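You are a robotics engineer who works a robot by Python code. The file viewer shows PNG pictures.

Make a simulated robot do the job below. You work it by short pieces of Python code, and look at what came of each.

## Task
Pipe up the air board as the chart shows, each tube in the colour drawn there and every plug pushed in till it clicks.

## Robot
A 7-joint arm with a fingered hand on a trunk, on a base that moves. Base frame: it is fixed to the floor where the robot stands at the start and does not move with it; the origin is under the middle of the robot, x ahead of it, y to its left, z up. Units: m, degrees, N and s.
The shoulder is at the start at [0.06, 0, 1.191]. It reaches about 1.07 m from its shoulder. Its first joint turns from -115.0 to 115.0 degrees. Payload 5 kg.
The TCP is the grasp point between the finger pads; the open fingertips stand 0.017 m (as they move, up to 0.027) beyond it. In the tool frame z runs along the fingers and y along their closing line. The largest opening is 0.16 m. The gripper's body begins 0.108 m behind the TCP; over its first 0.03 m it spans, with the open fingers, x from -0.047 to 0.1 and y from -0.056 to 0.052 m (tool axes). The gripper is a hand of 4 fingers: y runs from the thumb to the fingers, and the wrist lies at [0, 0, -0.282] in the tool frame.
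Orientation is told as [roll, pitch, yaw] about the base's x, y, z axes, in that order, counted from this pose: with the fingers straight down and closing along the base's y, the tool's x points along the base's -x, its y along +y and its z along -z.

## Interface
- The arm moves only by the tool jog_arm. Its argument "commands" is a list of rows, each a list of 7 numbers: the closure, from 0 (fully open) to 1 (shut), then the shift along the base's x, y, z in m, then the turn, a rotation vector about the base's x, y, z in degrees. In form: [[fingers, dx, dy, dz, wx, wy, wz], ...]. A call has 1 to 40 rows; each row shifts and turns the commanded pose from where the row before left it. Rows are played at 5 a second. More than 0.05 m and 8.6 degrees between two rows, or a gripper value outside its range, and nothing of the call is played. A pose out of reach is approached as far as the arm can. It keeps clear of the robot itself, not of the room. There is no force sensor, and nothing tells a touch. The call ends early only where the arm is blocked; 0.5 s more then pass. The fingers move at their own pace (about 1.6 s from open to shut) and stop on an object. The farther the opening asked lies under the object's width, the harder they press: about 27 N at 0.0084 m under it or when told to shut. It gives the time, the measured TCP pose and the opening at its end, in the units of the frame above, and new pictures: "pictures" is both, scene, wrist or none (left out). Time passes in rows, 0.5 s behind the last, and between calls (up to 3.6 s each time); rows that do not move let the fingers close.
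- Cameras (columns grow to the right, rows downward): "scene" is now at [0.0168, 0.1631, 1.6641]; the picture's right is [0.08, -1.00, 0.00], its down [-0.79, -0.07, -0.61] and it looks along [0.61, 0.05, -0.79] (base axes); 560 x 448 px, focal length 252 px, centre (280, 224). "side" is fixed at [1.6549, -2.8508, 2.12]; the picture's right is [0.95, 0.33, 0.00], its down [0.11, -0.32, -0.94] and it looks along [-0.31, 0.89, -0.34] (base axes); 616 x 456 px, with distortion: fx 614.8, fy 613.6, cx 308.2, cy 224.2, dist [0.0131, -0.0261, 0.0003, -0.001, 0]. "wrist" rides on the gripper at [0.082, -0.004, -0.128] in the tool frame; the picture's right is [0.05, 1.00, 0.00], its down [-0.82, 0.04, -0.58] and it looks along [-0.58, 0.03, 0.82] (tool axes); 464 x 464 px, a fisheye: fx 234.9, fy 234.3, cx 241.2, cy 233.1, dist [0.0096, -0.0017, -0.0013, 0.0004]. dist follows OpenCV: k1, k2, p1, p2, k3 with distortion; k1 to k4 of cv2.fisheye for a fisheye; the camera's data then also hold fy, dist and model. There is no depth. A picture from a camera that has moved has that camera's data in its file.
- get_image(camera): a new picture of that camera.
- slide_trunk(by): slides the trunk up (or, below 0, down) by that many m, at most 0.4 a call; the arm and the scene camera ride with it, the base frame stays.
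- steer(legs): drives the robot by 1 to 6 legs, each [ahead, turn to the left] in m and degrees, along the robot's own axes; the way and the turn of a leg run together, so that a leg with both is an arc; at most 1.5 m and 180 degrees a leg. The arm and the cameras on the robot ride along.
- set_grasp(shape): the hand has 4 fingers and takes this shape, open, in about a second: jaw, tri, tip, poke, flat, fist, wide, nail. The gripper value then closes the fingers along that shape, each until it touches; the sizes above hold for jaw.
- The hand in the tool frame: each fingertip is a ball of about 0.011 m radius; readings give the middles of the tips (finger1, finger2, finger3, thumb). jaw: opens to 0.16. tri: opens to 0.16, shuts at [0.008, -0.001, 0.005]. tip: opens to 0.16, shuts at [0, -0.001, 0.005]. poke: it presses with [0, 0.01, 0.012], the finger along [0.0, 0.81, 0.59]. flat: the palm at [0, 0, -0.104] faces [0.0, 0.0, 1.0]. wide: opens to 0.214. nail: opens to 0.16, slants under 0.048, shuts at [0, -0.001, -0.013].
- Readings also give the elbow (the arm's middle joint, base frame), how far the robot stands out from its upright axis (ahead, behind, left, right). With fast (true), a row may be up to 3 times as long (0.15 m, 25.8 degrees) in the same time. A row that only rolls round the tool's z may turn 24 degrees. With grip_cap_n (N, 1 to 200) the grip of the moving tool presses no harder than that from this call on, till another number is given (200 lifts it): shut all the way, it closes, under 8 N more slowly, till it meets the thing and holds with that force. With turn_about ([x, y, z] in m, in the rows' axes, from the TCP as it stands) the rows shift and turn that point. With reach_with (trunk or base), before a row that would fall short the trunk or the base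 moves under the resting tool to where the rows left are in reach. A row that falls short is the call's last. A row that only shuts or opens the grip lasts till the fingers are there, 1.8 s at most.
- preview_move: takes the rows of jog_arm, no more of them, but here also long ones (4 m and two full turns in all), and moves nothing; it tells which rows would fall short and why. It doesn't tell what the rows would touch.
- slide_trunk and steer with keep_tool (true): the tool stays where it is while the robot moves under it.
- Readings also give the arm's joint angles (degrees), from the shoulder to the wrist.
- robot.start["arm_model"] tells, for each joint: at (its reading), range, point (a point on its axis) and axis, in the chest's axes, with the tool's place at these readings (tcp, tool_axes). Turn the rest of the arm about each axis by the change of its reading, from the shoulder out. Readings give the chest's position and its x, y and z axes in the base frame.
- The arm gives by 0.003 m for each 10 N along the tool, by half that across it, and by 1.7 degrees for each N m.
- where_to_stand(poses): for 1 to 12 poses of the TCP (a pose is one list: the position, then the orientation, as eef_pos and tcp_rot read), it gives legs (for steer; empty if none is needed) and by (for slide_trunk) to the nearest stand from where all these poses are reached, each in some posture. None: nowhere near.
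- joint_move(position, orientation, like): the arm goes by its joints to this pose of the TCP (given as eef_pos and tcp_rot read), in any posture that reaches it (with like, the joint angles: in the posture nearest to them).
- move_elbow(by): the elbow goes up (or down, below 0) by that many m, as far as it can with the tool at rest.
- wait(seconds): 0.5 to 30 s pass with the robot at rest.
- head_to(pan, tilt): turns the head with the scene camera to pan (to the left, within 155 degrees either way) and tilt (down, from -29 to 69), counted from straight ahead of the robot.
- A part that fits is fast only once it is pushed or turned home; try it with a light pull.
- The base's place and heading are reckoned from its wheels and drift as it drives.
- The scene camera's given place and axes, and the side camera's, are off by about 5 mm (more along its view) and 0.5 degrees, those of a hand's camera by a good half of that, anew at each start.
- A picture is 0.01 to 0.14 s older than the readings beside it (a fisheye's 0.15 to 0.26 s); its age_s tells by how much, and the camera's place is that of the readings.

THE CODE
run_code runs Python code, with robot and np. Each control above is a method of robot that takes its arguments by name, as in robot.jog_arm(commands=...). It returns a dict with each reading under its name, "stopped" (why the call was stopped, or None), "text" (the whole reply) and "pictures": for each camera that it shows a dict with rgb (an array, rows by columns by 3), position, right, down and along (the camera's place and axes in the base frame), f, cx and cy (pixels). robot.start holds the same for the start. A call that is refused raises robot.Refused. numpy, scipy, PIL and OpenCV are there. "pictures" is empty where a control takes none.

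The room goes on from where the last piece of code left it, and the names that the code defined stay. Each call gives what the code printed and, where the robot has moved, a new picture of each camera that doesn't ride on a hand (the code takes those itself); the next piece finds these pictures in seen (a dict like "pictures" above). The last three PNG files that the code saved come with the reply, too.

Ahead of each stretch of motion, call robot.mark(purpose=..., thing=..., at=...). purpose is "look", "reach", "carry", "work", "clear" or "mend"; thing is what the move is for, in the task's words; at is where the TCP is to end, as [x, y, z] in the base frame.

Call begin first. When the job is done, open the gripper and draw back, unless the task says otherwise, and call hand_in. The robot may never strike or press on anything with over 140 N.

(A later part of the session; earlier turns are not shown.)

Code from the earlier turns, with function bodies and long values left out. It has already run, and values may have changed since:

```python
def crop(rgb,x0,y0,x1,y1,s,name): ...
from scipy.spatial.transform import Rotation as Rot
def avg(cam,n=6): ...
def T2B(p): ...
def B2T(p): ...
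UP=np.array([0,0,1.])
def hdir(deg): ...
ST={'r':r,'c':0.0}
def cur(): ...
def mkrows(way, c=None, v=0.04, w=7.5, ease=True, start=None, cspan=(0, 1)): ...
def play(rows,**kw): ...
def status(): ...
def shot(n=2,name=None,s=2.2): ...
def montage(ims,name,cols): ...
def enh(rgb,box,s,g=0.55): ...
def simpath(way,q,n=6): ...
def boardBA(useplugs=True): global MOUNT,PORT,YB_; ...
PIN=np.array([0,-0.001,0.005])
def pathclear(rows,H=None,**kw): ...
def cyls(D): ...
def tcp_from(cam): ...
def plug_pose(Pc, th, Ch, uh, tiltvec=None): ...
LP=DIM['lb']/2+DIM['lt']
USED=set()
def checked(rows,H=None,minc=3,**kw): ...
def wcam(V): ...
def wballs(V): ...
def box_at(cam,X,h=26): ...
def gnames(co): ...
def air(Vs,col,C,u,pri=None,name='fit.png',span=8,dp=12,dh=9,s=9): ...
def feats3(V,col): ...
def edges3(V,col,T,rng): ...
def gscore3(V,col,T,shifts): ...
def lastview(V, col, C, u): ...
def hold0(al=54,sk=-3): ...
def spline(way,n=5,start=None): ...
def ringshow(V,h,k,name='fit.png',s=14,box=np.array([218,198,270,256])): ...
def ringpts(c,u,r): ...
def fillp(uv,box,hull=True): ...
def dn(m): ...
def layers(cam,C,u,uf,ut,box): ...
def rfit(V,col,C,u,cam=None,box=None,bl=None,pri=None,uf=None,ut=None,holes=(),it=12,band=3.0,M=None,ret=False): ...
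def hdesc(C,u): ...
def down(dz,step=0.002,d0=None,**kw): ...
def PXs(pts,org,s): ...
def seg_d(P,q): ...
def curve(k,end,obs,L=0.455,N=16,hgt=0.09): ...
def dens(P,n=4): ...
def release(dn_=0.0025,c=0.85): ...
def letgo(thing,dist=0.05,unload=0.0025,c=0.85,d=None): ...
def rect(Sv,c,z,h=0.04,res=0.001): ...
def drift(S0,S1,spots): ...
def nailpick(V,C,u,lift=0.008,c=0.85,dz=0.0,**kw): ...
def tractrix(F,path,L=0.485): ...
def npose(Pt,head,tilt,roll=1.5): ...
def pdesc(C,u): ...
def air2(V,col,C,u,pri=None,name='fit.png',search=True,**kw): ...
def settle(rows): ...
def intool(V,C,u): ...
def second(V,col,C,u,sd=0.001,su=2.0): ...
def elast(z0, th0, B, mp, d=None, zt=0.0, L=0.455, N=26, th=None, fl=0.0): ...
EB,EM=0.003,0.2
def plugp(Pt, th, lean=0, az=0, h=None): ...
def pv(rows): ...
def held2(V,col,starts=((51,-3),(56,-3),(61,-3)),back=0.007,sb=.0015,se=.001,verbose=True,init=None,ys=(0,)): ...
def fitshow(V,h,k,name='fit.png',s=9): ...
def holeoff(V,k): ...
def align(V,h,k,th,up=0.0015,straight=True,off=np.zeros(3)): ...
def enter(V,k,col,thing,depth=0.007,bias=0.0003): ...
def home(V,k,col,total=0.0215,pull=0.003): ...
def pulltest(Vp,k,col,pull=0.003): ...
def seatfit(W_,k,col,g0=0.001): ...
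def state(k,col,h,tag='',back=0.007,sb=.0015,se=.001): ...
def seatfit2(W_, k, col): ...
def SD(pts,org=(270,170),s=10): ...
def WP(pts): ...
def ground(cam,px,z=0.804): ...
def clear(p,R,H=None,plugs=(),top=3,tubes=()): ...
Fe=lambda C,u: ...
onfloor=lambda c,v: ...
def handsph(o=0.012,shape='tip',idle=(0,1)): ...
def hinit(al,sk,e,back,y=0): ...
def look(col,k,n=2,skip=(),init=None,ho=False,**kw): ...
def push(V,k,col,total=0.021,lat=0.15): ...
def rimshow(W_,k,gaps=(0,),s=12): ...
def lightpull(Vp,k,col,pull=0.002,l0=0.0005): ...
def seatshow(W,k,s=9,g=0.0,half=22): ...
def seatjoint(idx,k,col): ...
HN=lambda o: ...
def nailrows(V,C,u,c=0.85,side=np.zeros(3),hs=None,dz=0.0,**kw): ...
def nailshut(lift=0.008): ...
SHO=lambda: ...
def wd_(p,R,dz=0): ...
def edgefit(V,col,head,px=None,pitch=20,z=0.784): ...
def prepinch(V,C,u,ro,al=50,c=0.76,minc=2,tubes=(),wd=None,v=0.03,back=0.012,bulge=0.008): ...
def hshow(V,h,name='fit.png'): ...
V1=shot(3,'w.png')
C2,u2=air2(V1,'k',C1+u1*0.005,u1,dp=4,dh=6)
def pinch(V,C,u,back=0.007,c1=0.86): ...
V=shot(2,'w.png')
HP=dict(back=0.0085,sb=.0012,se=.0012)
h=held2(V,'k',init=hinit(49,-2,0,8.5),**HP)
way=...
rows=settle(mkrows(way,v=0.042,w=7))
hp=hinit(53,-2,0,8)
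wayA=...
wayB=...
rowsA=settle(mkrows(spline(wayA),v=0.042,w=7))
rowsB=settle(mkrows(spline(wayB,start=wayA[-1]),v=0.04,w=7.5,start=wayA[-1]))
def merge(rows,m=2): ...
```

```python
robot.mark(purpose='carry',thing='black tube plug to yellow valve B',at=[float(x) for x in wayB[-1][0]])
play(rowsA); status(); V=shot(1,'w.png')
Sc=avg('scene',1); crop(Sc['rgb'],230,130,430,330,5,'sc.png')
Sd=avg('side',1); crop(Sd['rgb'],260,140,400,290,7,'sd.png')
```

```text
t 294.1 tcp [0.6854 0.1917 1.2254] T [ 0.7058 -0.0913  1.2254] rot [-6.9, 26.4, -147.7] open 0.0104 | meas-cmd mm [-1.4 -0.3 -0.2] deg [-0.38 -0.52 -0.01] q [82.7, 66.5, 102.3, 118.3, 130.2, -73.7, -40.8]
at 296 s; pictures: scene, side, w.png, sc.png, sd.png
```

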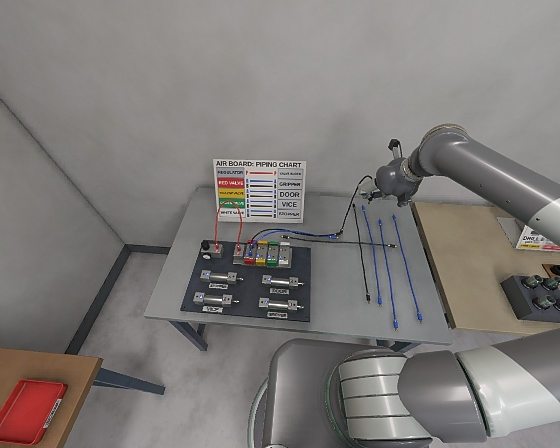

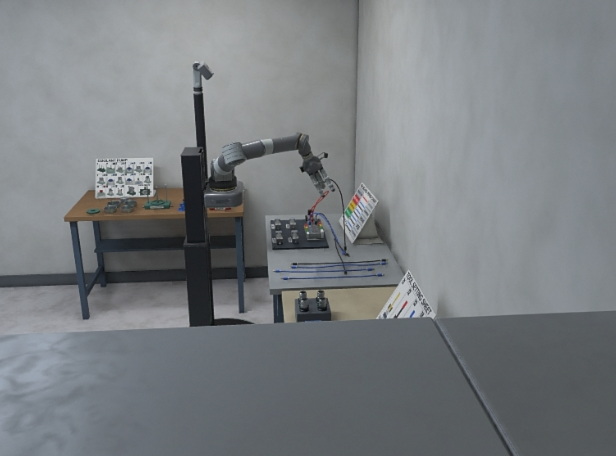

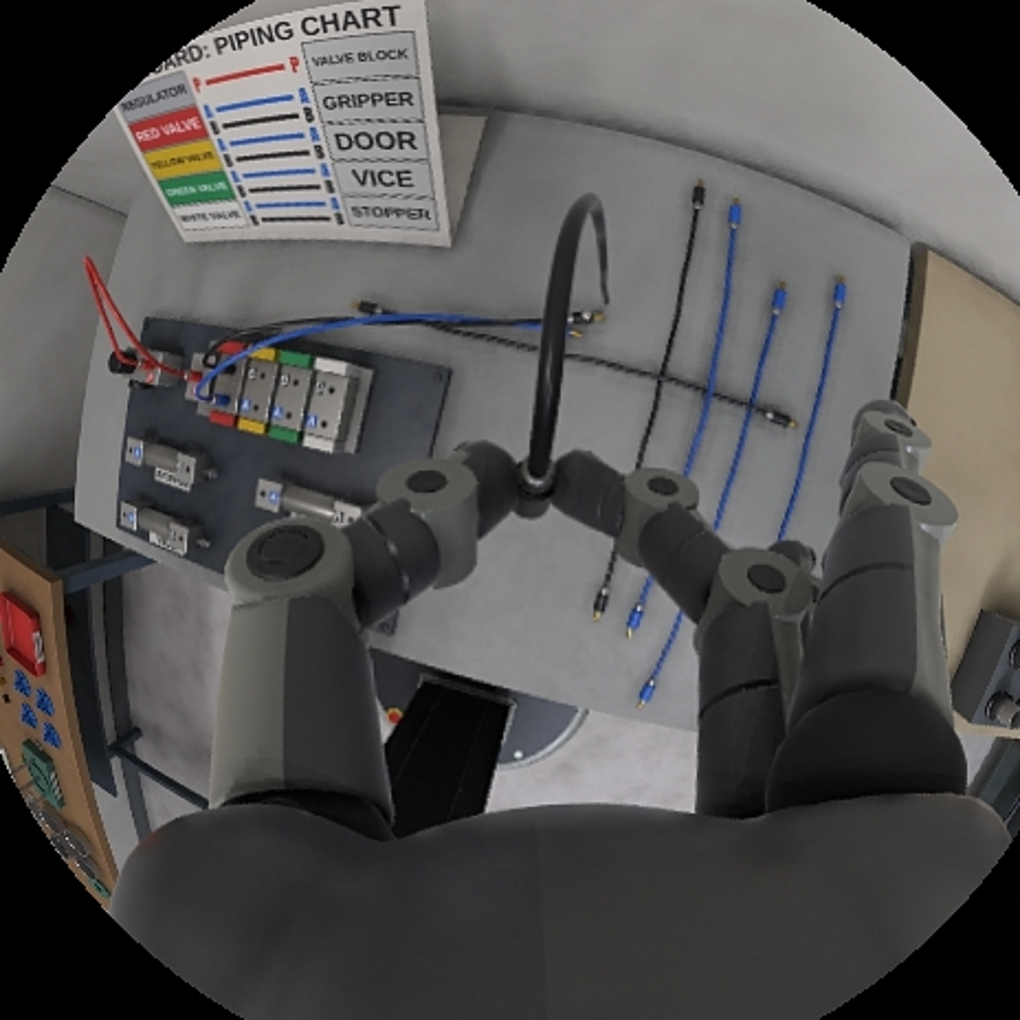

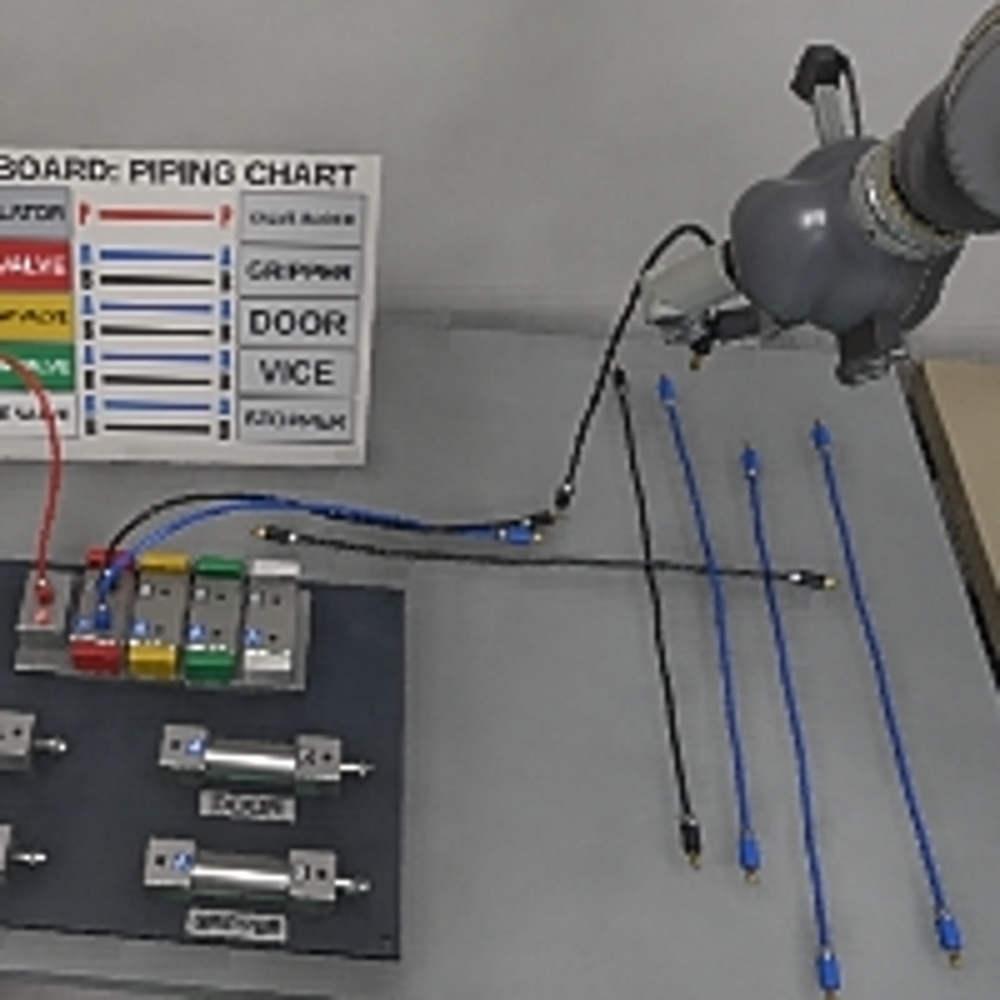

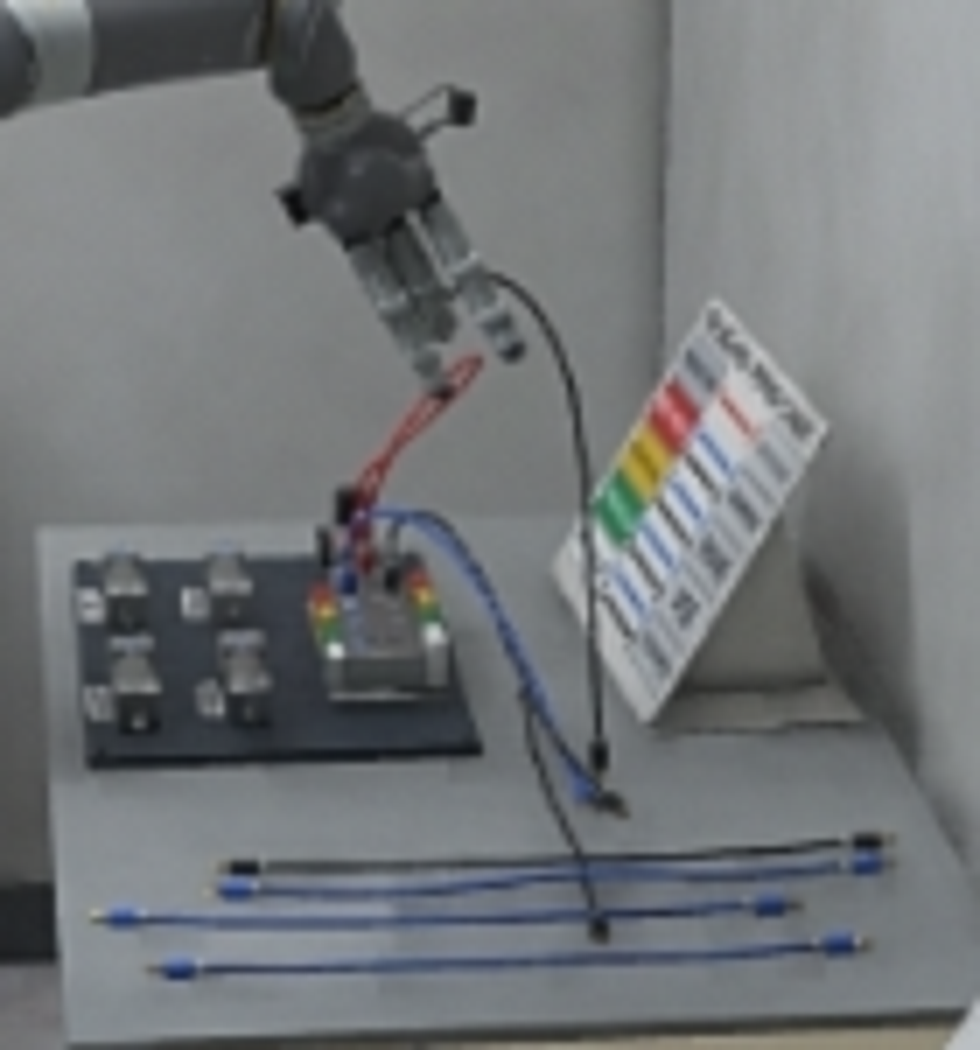

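```python
h=held2(V,'k',init=hinit(51,-2,0,8),**HP); hp=hinit(53,-2,0,8)
wayB=[plugp([0.755,-0.115,1.165],13,25,-8,hp),plugp([0.695,0.01,1.09],17,18,-32,hp),plugp([0.635,0.125,1.0],28,10,-45,hp),plugp([0.64,0.187,0.93],55,3,-50,hp),plug_pose(PORT['YB']+UP*(LP+0.012)+T2B([-0.003,-0.004,0]),60,*hp)]
rowsB=settle(mkrows(spline(wayB),v=0.036,w=7.5))
if checked(rowsB,plugs=USED):
    play(rowsB); status(); V,h=look('k','YB',init=h)
    Sd=avg('side',1); crop(Sd['rgb'],260,170,400,290,8,'sd.png')
```

```text
alpha 51.4 skew -2.6 e 1.2 back 8.0 y -0.8 tip [-24.5  -2.7  25. ] cost 281 453
rows 20 clear ((15.2, 'rcaps', 'f30'), 16) every row is in reach
t 303.0 tcp [0.5469 0.5153 0.903 ] T [0.7048 0.2606 0.903 ] rot [3.2, 53.2, -92.9] open 0.0108 | meas-cmd mm [-0.7  0.8 -1.1] deg [0.25 0.06 0.04] q [47.9, 98.6, 62.0, 115.6, 41.1, -23.1, -46.2]
loc {'GB': [0.0, -0.0], 'GA': [0.1, 0.0], 'WB': [-0.1, -0.0], 'stA': [-0.1, -0.0], 'stB': [0.0, 0.2], 'viA': [0.1, -0.2], 'viB': [-0.1, 0.1]} dv [ 0.63 -0.33  1.04 -0.08  0.17 -0.01]
   alpha 51.7 skew -3.7 e 1.4 back 8.6 y -0.1 tip [-24.9  -2.7  25.5] cost 415 460
tip-hole (a,b,z) mm [-2.3 -0.4 10.3] lean (a,b) deg [-0.8  2.4]
tcp(vis)-cmd mm [ 0.6  0.9 -1.2]
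at 303 s; pictures: scene, side, w.png, fit.png, sd.png
```

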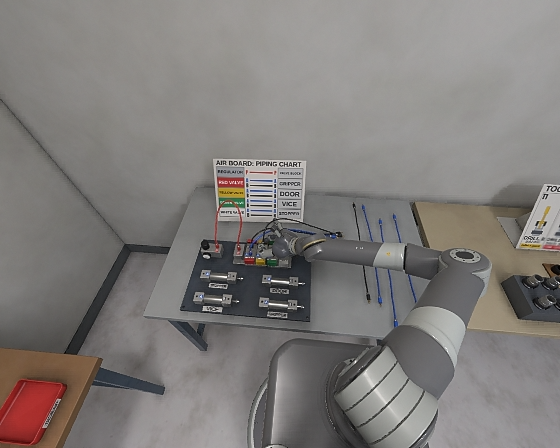

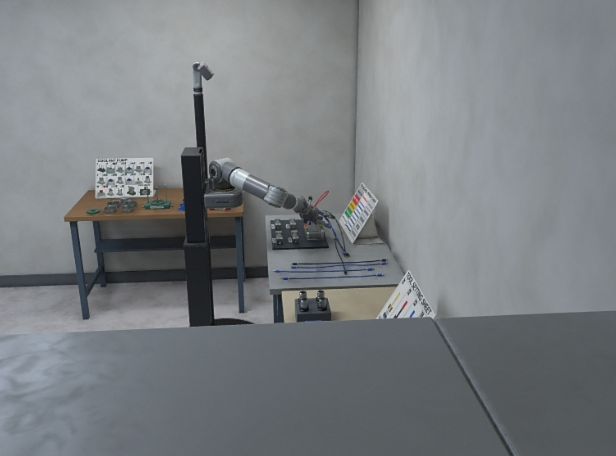

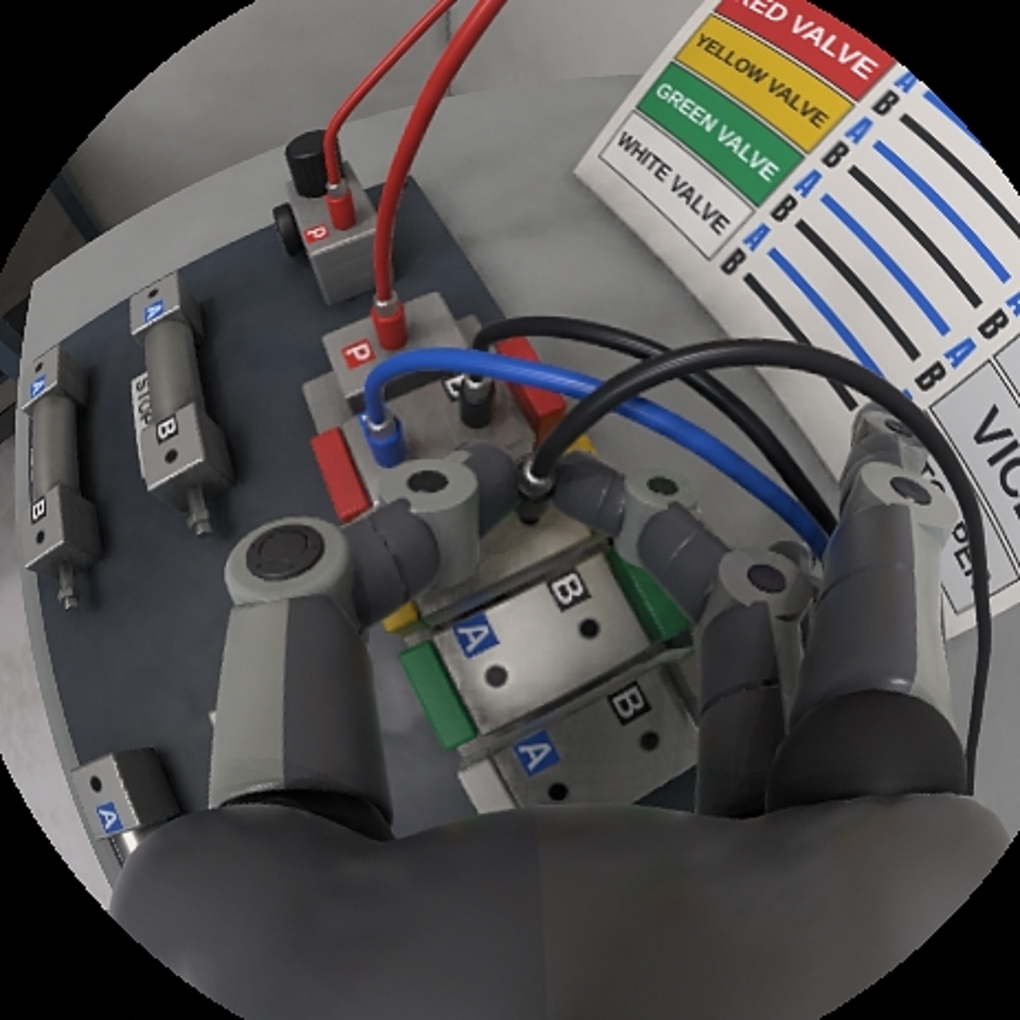

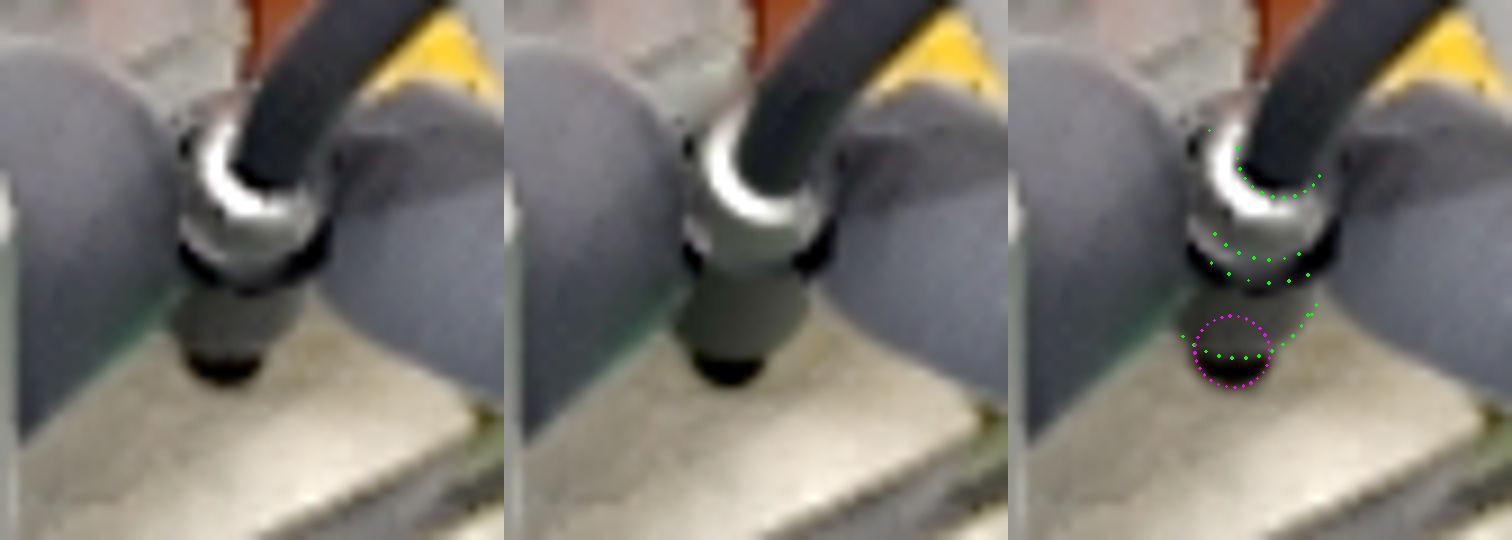

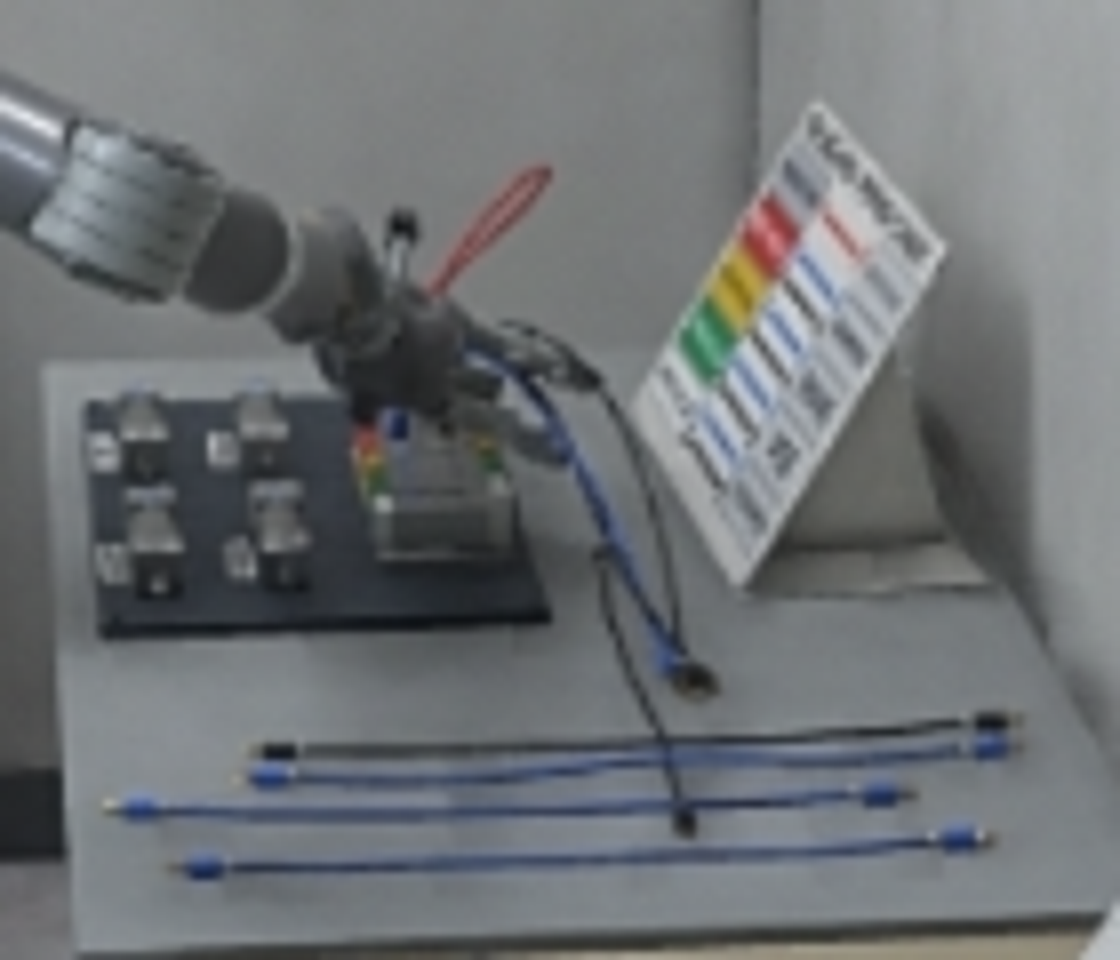

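```python
for k,c_ in (('RB','k'),('RA','b'),('P','r'),('regP','r')): seatfit2(V,k,c_)
montage([seatshow(V,k) for k in ('RB','RA','P','regP')],'seat.png',4)
TH=60; w_=hdir(203+TH)
pe,Re=plug_pose(PORT['YB']+UP*0.0109,TH,*h); print(clear(pe,Re,handsph(0.011),plugs=USED,top=4))
align(V,h,'YB',TH,up=0.002,off=w_*0.0007)
V,h=look('k','YB',init=h,ho=True)
```

```text
RB gap 1.3 lean [ 1.5 -0.9] cost 1086
RA gap 0.4 lean [ 1.6 -0.9] cost 580
P gap -0.4 lean [ 1.4 -0.3] cost 564
regP gap 0.3 lean [ 0.3 -1. ] cost 632
[(-3.1, 'rcaps', 'f2n'), (2.6, 'valves', 'thn'), (17.9, 'fcaps', 'thk1'), (20.4, 'plug RB', 'thn')]
t 304.0 tcp [0.5476 0.5167 0.8948] T [0.706  0.2617 0.8948] rot [6.7, 50.9, -89.1] open 0.0108 | meas-cmd mm [-0.9  0.4 -1.1] deg [-0.18 -0.36 -0.13] q [45.9, 97.3, 61.4, 114.9, 41.4, -24.3, -46.5]
loc {'GB': [0.0, 0.0], 'GA': [0.1, -0.0], 'WB': [-0.2, -0.0], 'stA': [-0.0, -0.2], 'stB': [-0.0, 0.2], 'viA': [-0.0, -0.2], 'viB': [0.0, 0.1]} dv [-0.45 -0.65  0.23 -0.18  0.23 -0.11]
   alpha 52.0 skew -3.7 e 1.6 back 8.7 y -0.2 tip [-25.1  -2.8  25.5] cost 403 459
tip-hole (a,b,z) mm [-0.5 -1.2  2.5] lean (a,b) deg [-0.1 -0.6]
hole shift px [-0.46  0.27] mm [-0.4 -0.1  0. ] gain 5
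tcp(vis)-cmd mm [ 0.6  0.5 -0.5]
at 304 s; pictures: scene, side, seat.png, w.png, fit.png
```

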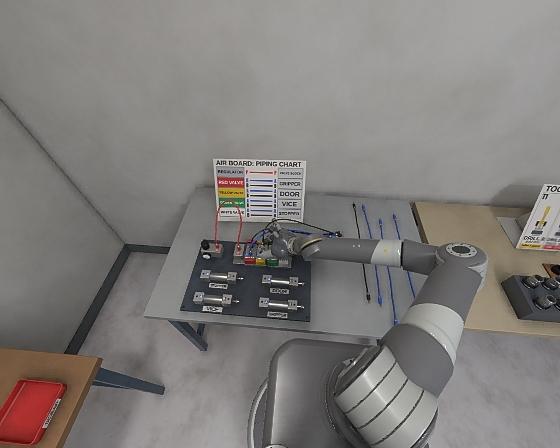

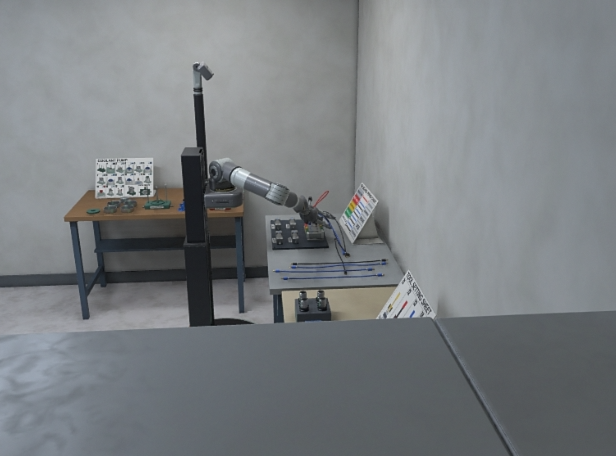

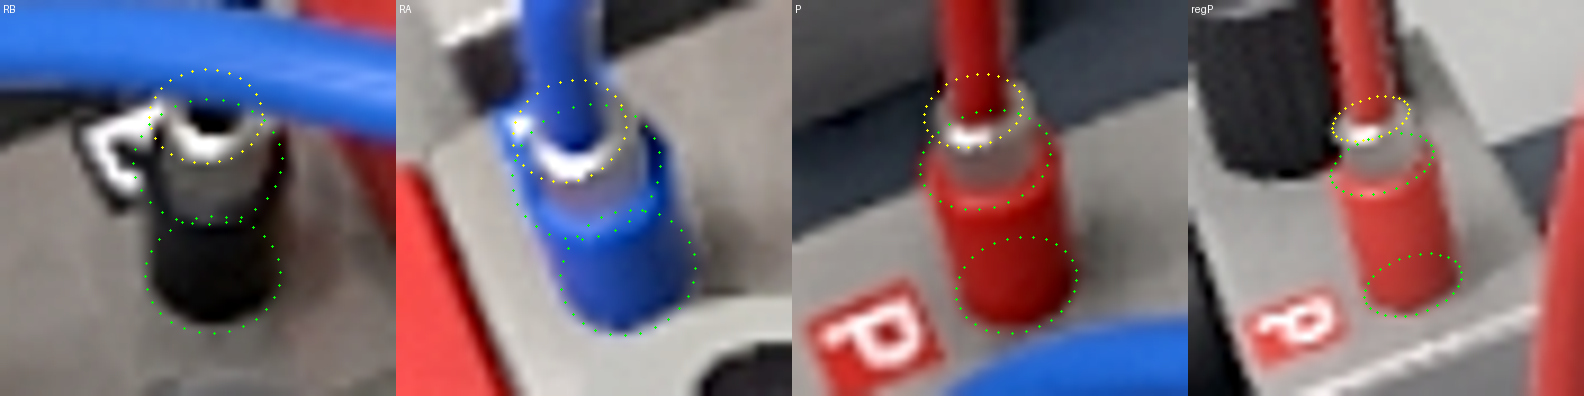

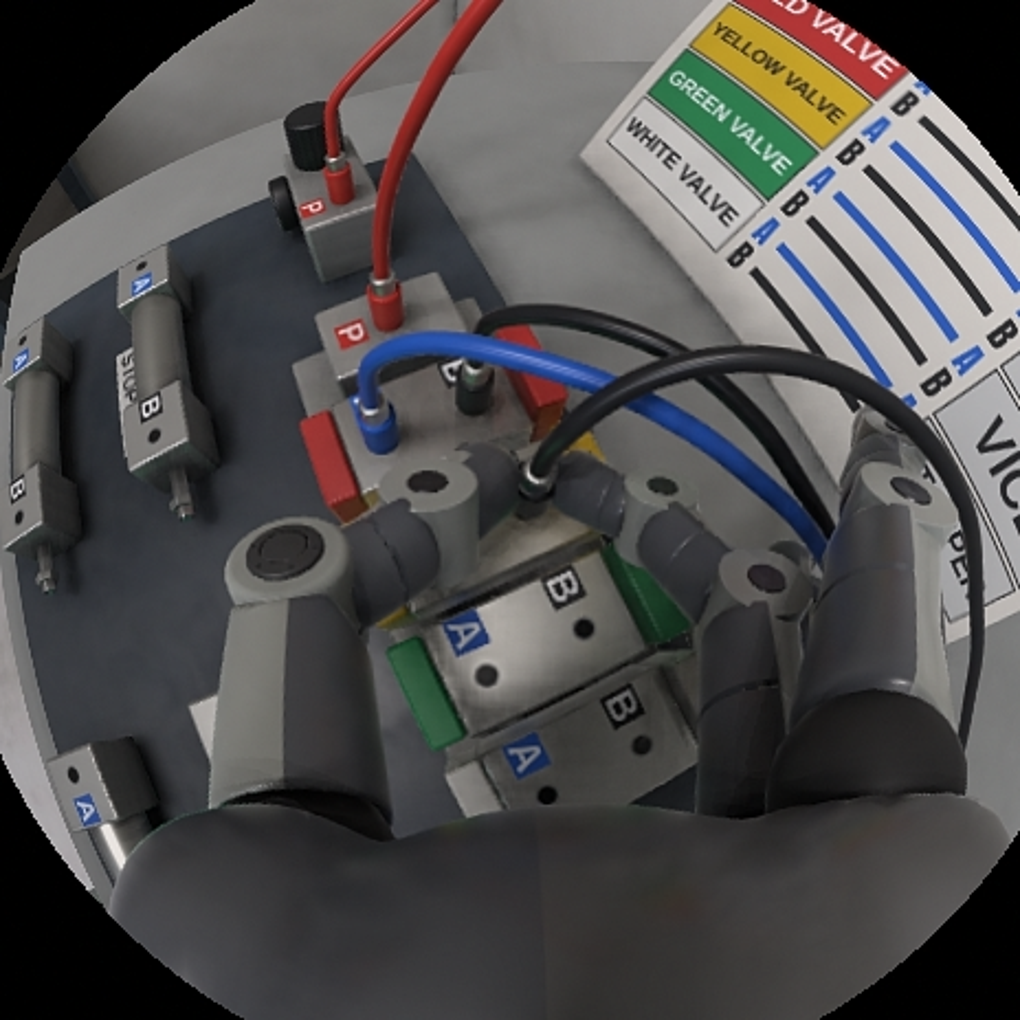

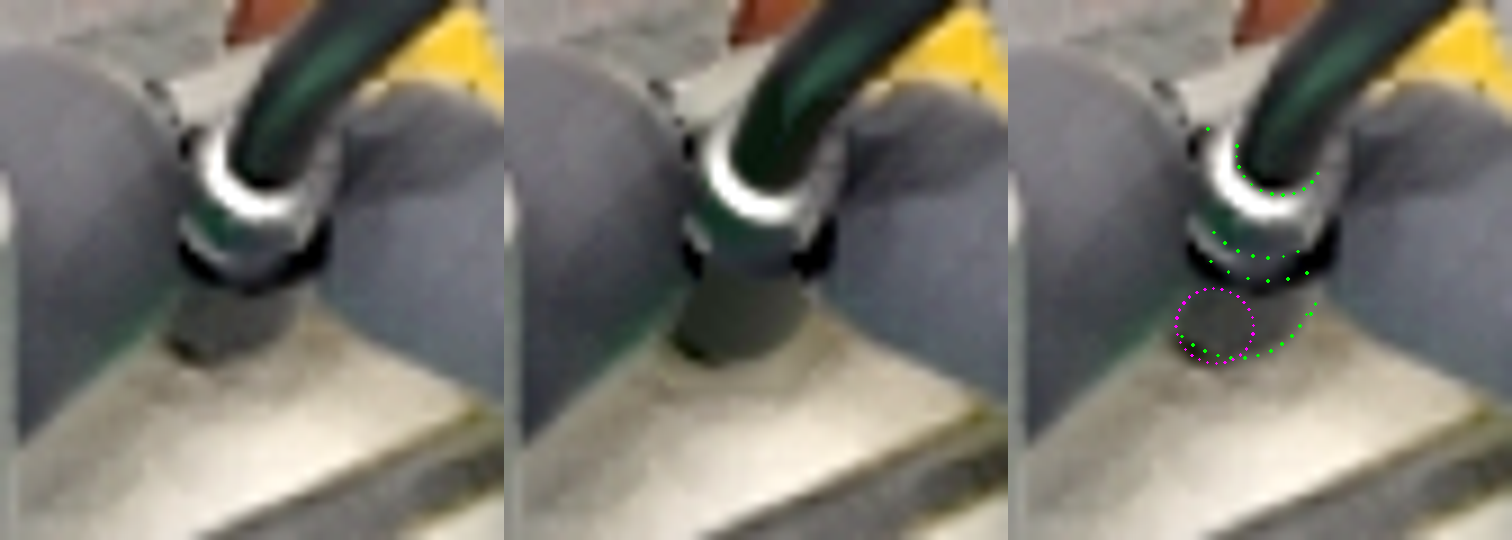

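```python
print('enc z',cur()[0][2])
V1,h=enter(V,'YB','k','black tube plug into yellow valve B',bias=0.0008)
print('lag vis %.1f'%(((tcp_from(V1['cam'])[0]-ST['cmd'][0])[2]-ST['lag0'])*1e3))
```

```text
enc z 0.8948
t 305.4 tcp [0.5479 0.5173 0.8871] T [0.7065 0.2621 0.8871] rot [6.6, 51.0, -88.9] open 0.0112 | meas-cmd mm [-0.1  0.8  0.7] deg [-0.08 -0.3   0.15] q [45.9, 98.4, 60.9, 114.2, 40.3, -24.1, -46.6]
loc {'GB': [-0.0, 0.1], 'GA': [0.2, 0.0], 'WB': [-0.1, -0.1], 'stA': [-0.1, -0.2], 'stB': [-0.0, 0.1]} dv [ 0.33 -1.14  0.2  -0.12  0.17 -0.1 ]
   alpha 50.9 skew -3.4 e 1.7 back 8.5 y -0.1 tip [-24.3  -2.5  26. ] cost 551 466
tip-hole (a,b,z) mm [ 0.2 -0.3 -5.6] lean (a,b) deg [0.9 0.2]
tcp(vis)-cmd mm [0.8 0.4 0.6]
lag vis 1.1
at 306 s; pictures: scene, side, w.png, fit.png
```

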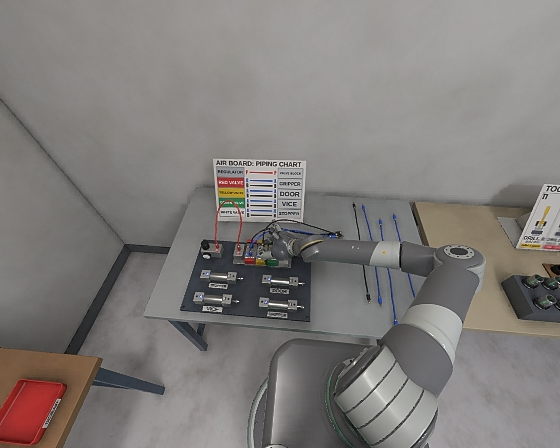

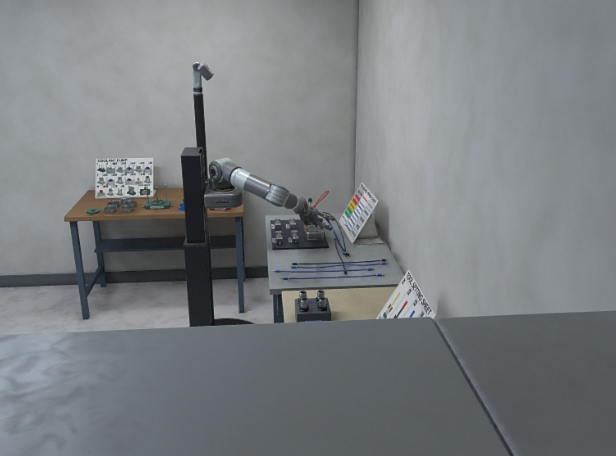

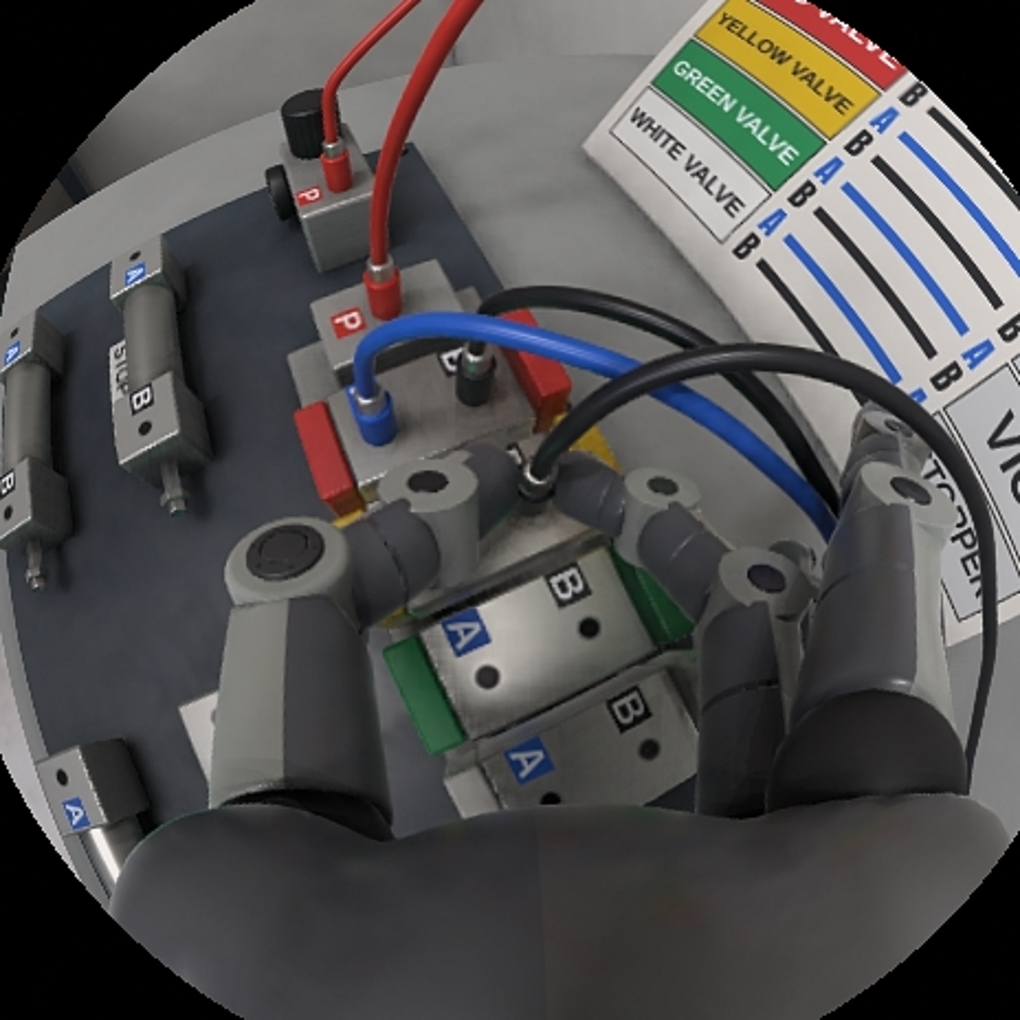

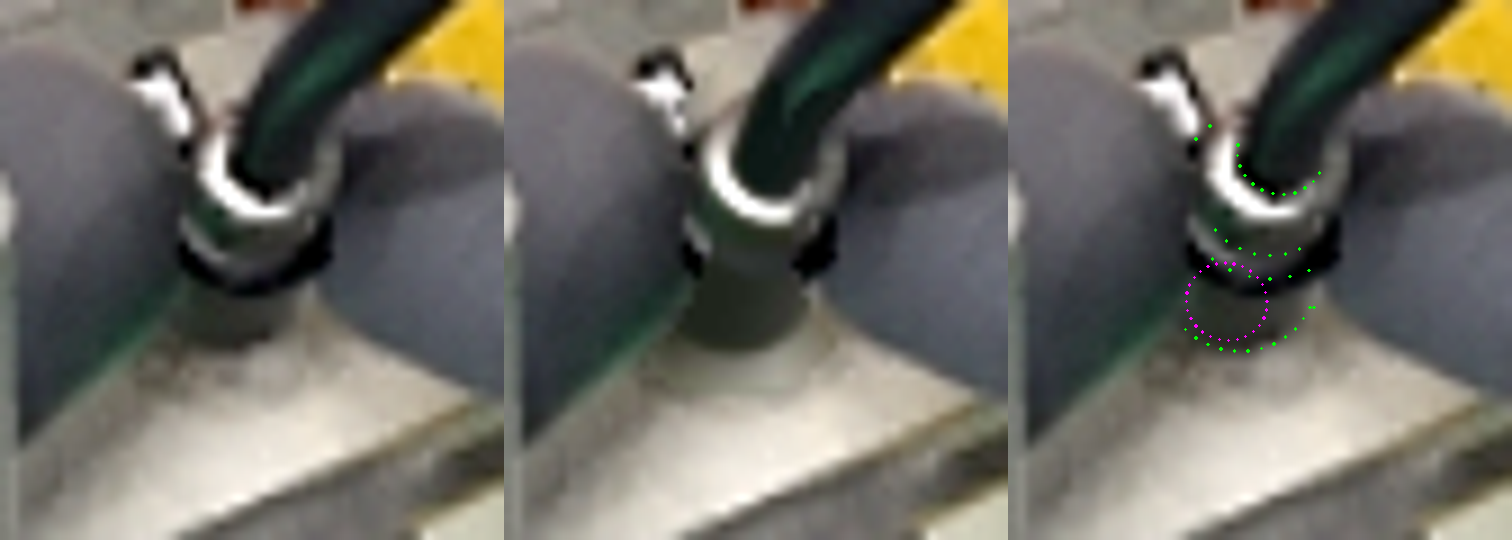

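```python
def twist():
    p,R=cur(); return np.round(np.degrees(Rot.from_matrix(R@ST['cmd'][1].T).as_rotvec())@R,2)
print(twist())
Vp,h=push(V1,'YB','k',total=0.0165); print('twist(tool)',twist(),clear(*tcp_from(Vp['cam']),handsph(0.011),top=2))
```

```text
[-0.07 -0.05 -0.33]
t 306.4 tcp [0.5489 0.518  0.8808] T [0.7077 0.2623 0.8808] rot [6.8, 51.4, -88.7] open 0.0111 | meas-cmd mm [0.9 1.5 3.9] deg [ 0.32 -0.41  0.19] q [45.9, 99.3, 60.6, 113.5, 39.2, -23.6, -46.8]
loc {'GB': [-0.0, 0.1], 'GA': [0.1, -0.1], 'WB': [-0.1, -0.0], 'stA': [-0.0, -0.2], 'stB': [-0.0, 0.2]} dv [ 0.85  0.06 -0.3  -0.14  0.09  0.03]
   alpha 51.1 skew -3.5 e 1.6 back 8.1 y 0.1 tip [-24.2  -2.4  25.6] cost 425 445
tip-hole (a,b,z) mm [  0.3  -0.  -11.6] lean (a,b) deg [0.9 0.3]
tcp(vis)-cmd mm [0.8 0.8 3.6]
PUSH depth -11.6 lag 4.2
twist(tool) [-0.11  0.36 -0.41] [(-2.7, 'rcaps', 'f2n'), (3.7, 'valves', 'thn')]
at 307 s; pictures: scene, side, w.png, fit.png
```

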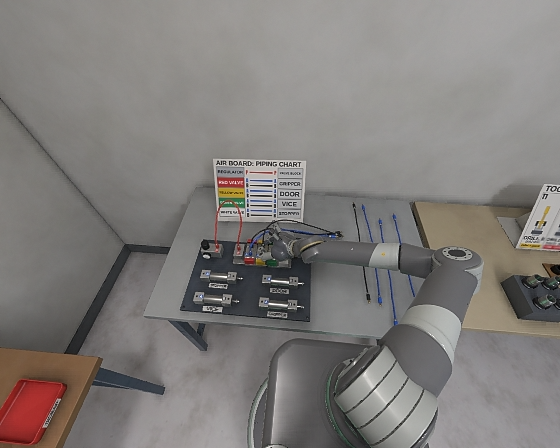

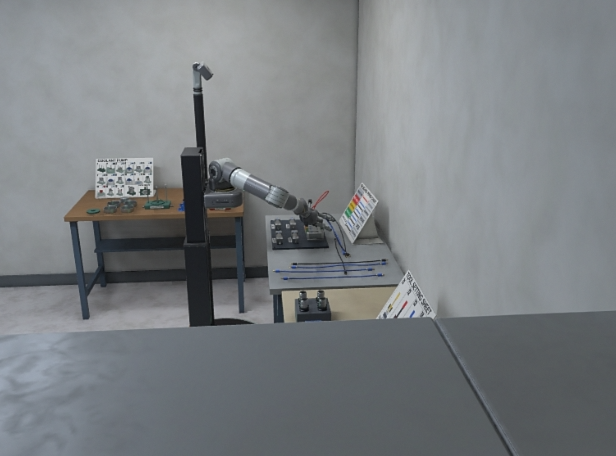

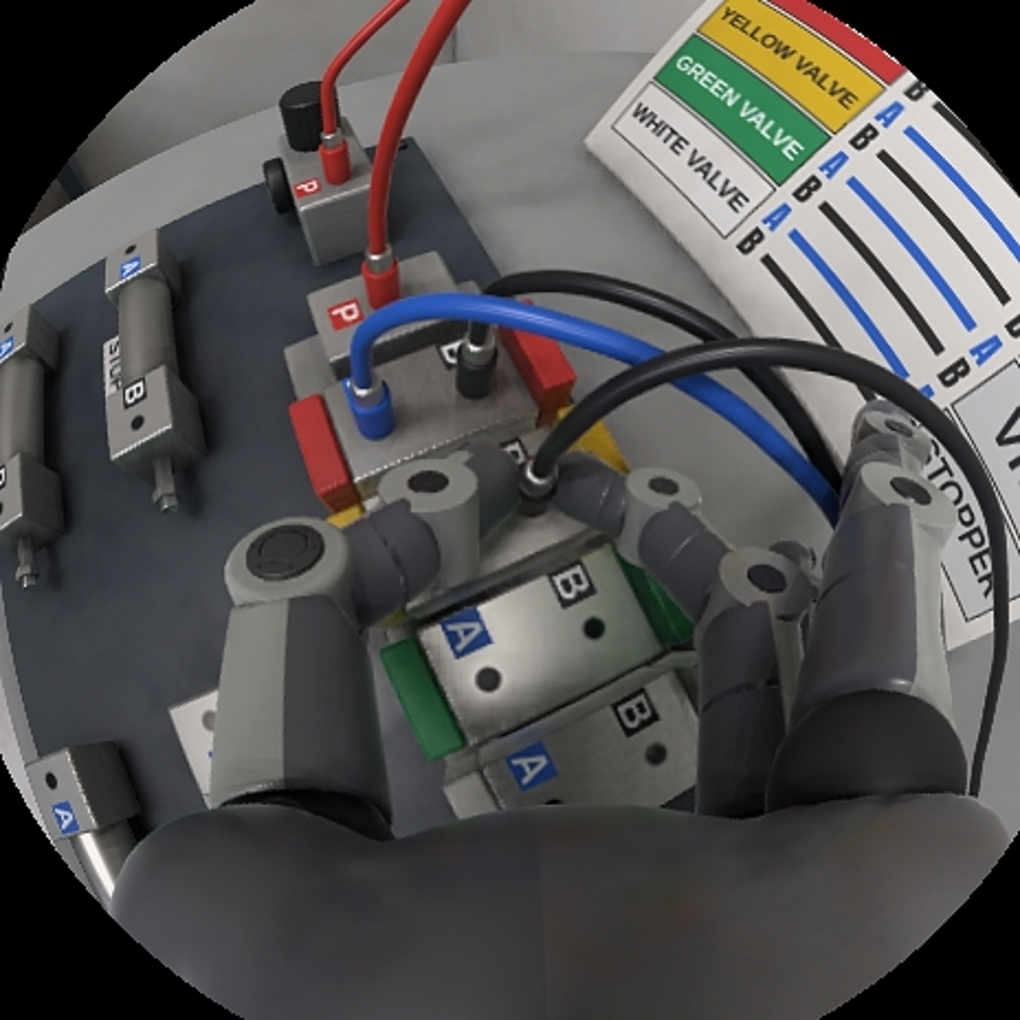

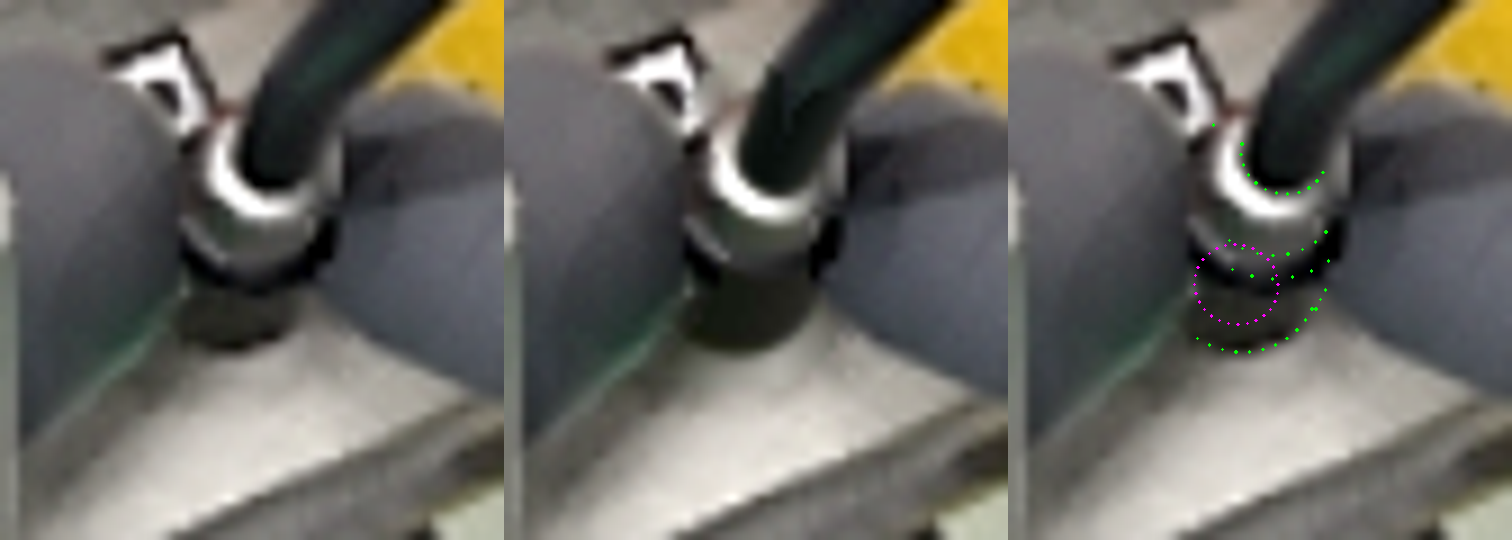

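```python
Vp2,h=push(Vp,'YB','k',total=0.021); print('twist(tool)',twist(),clear(*tcp_from(Vp2['cam']),handsph(0.011),top=2),B2T(tcp_from(Vp2['cam'])[0]),B2T(tcp_from(Vp['cam'])[0]))
montage([enh(W['rgb'],np.array([210,190,300,260]),8,.6) for W in (Vp,Vp2)],'cmp.png',2)
```

```text
t 311.8 tcp [0.5471 0.5159 0.8776] T [0.7052 0.2611 0.8776] rot [7.0, 51.4, -88.6] open 0.011 | meas-cmd mm [-0.9 -0.6  5.2] deg [ 0.32 -0.54  0.14] q [45.9, 99.8, 60.4, 113.2, 38.7, -23.6, -46.9]
loc {'GB': [0.1, 0.1], 'GA': [0.1, -0.1], 'WB': [-0.1, -0.0], 'stA': [-0.0, -0.2], 'stB': [-0.0, 0.2]} dv [ 0.65 -0.58  0.27 -0.14  0.12 -0.07]
   alpha 51.8 skew -2.8 e 2.0 back 8.8 y -0.2 tip [-24.8  -2.3  26. ] cost 486 412
tip-hole (a,b,z) mm [  0.2   0.  -15.2] lean (a,b) deg [ 1.3 -0.8]
tcp(vis)-cmd mm [0.7 1.  5.4]
PUSH depth -15.2 lag 5.9
twist(tool) [-0.23  0.37 -0.47] [(-2.6, 'rcaps', 'f2n'), (0.9, 'valves', 'thn')] [0.7069 0.2623 0.8778] [0.7071 0.2621 0.8806]
at 313 s; pictures: scene, side, w.png, fit.png, cmp.png
```

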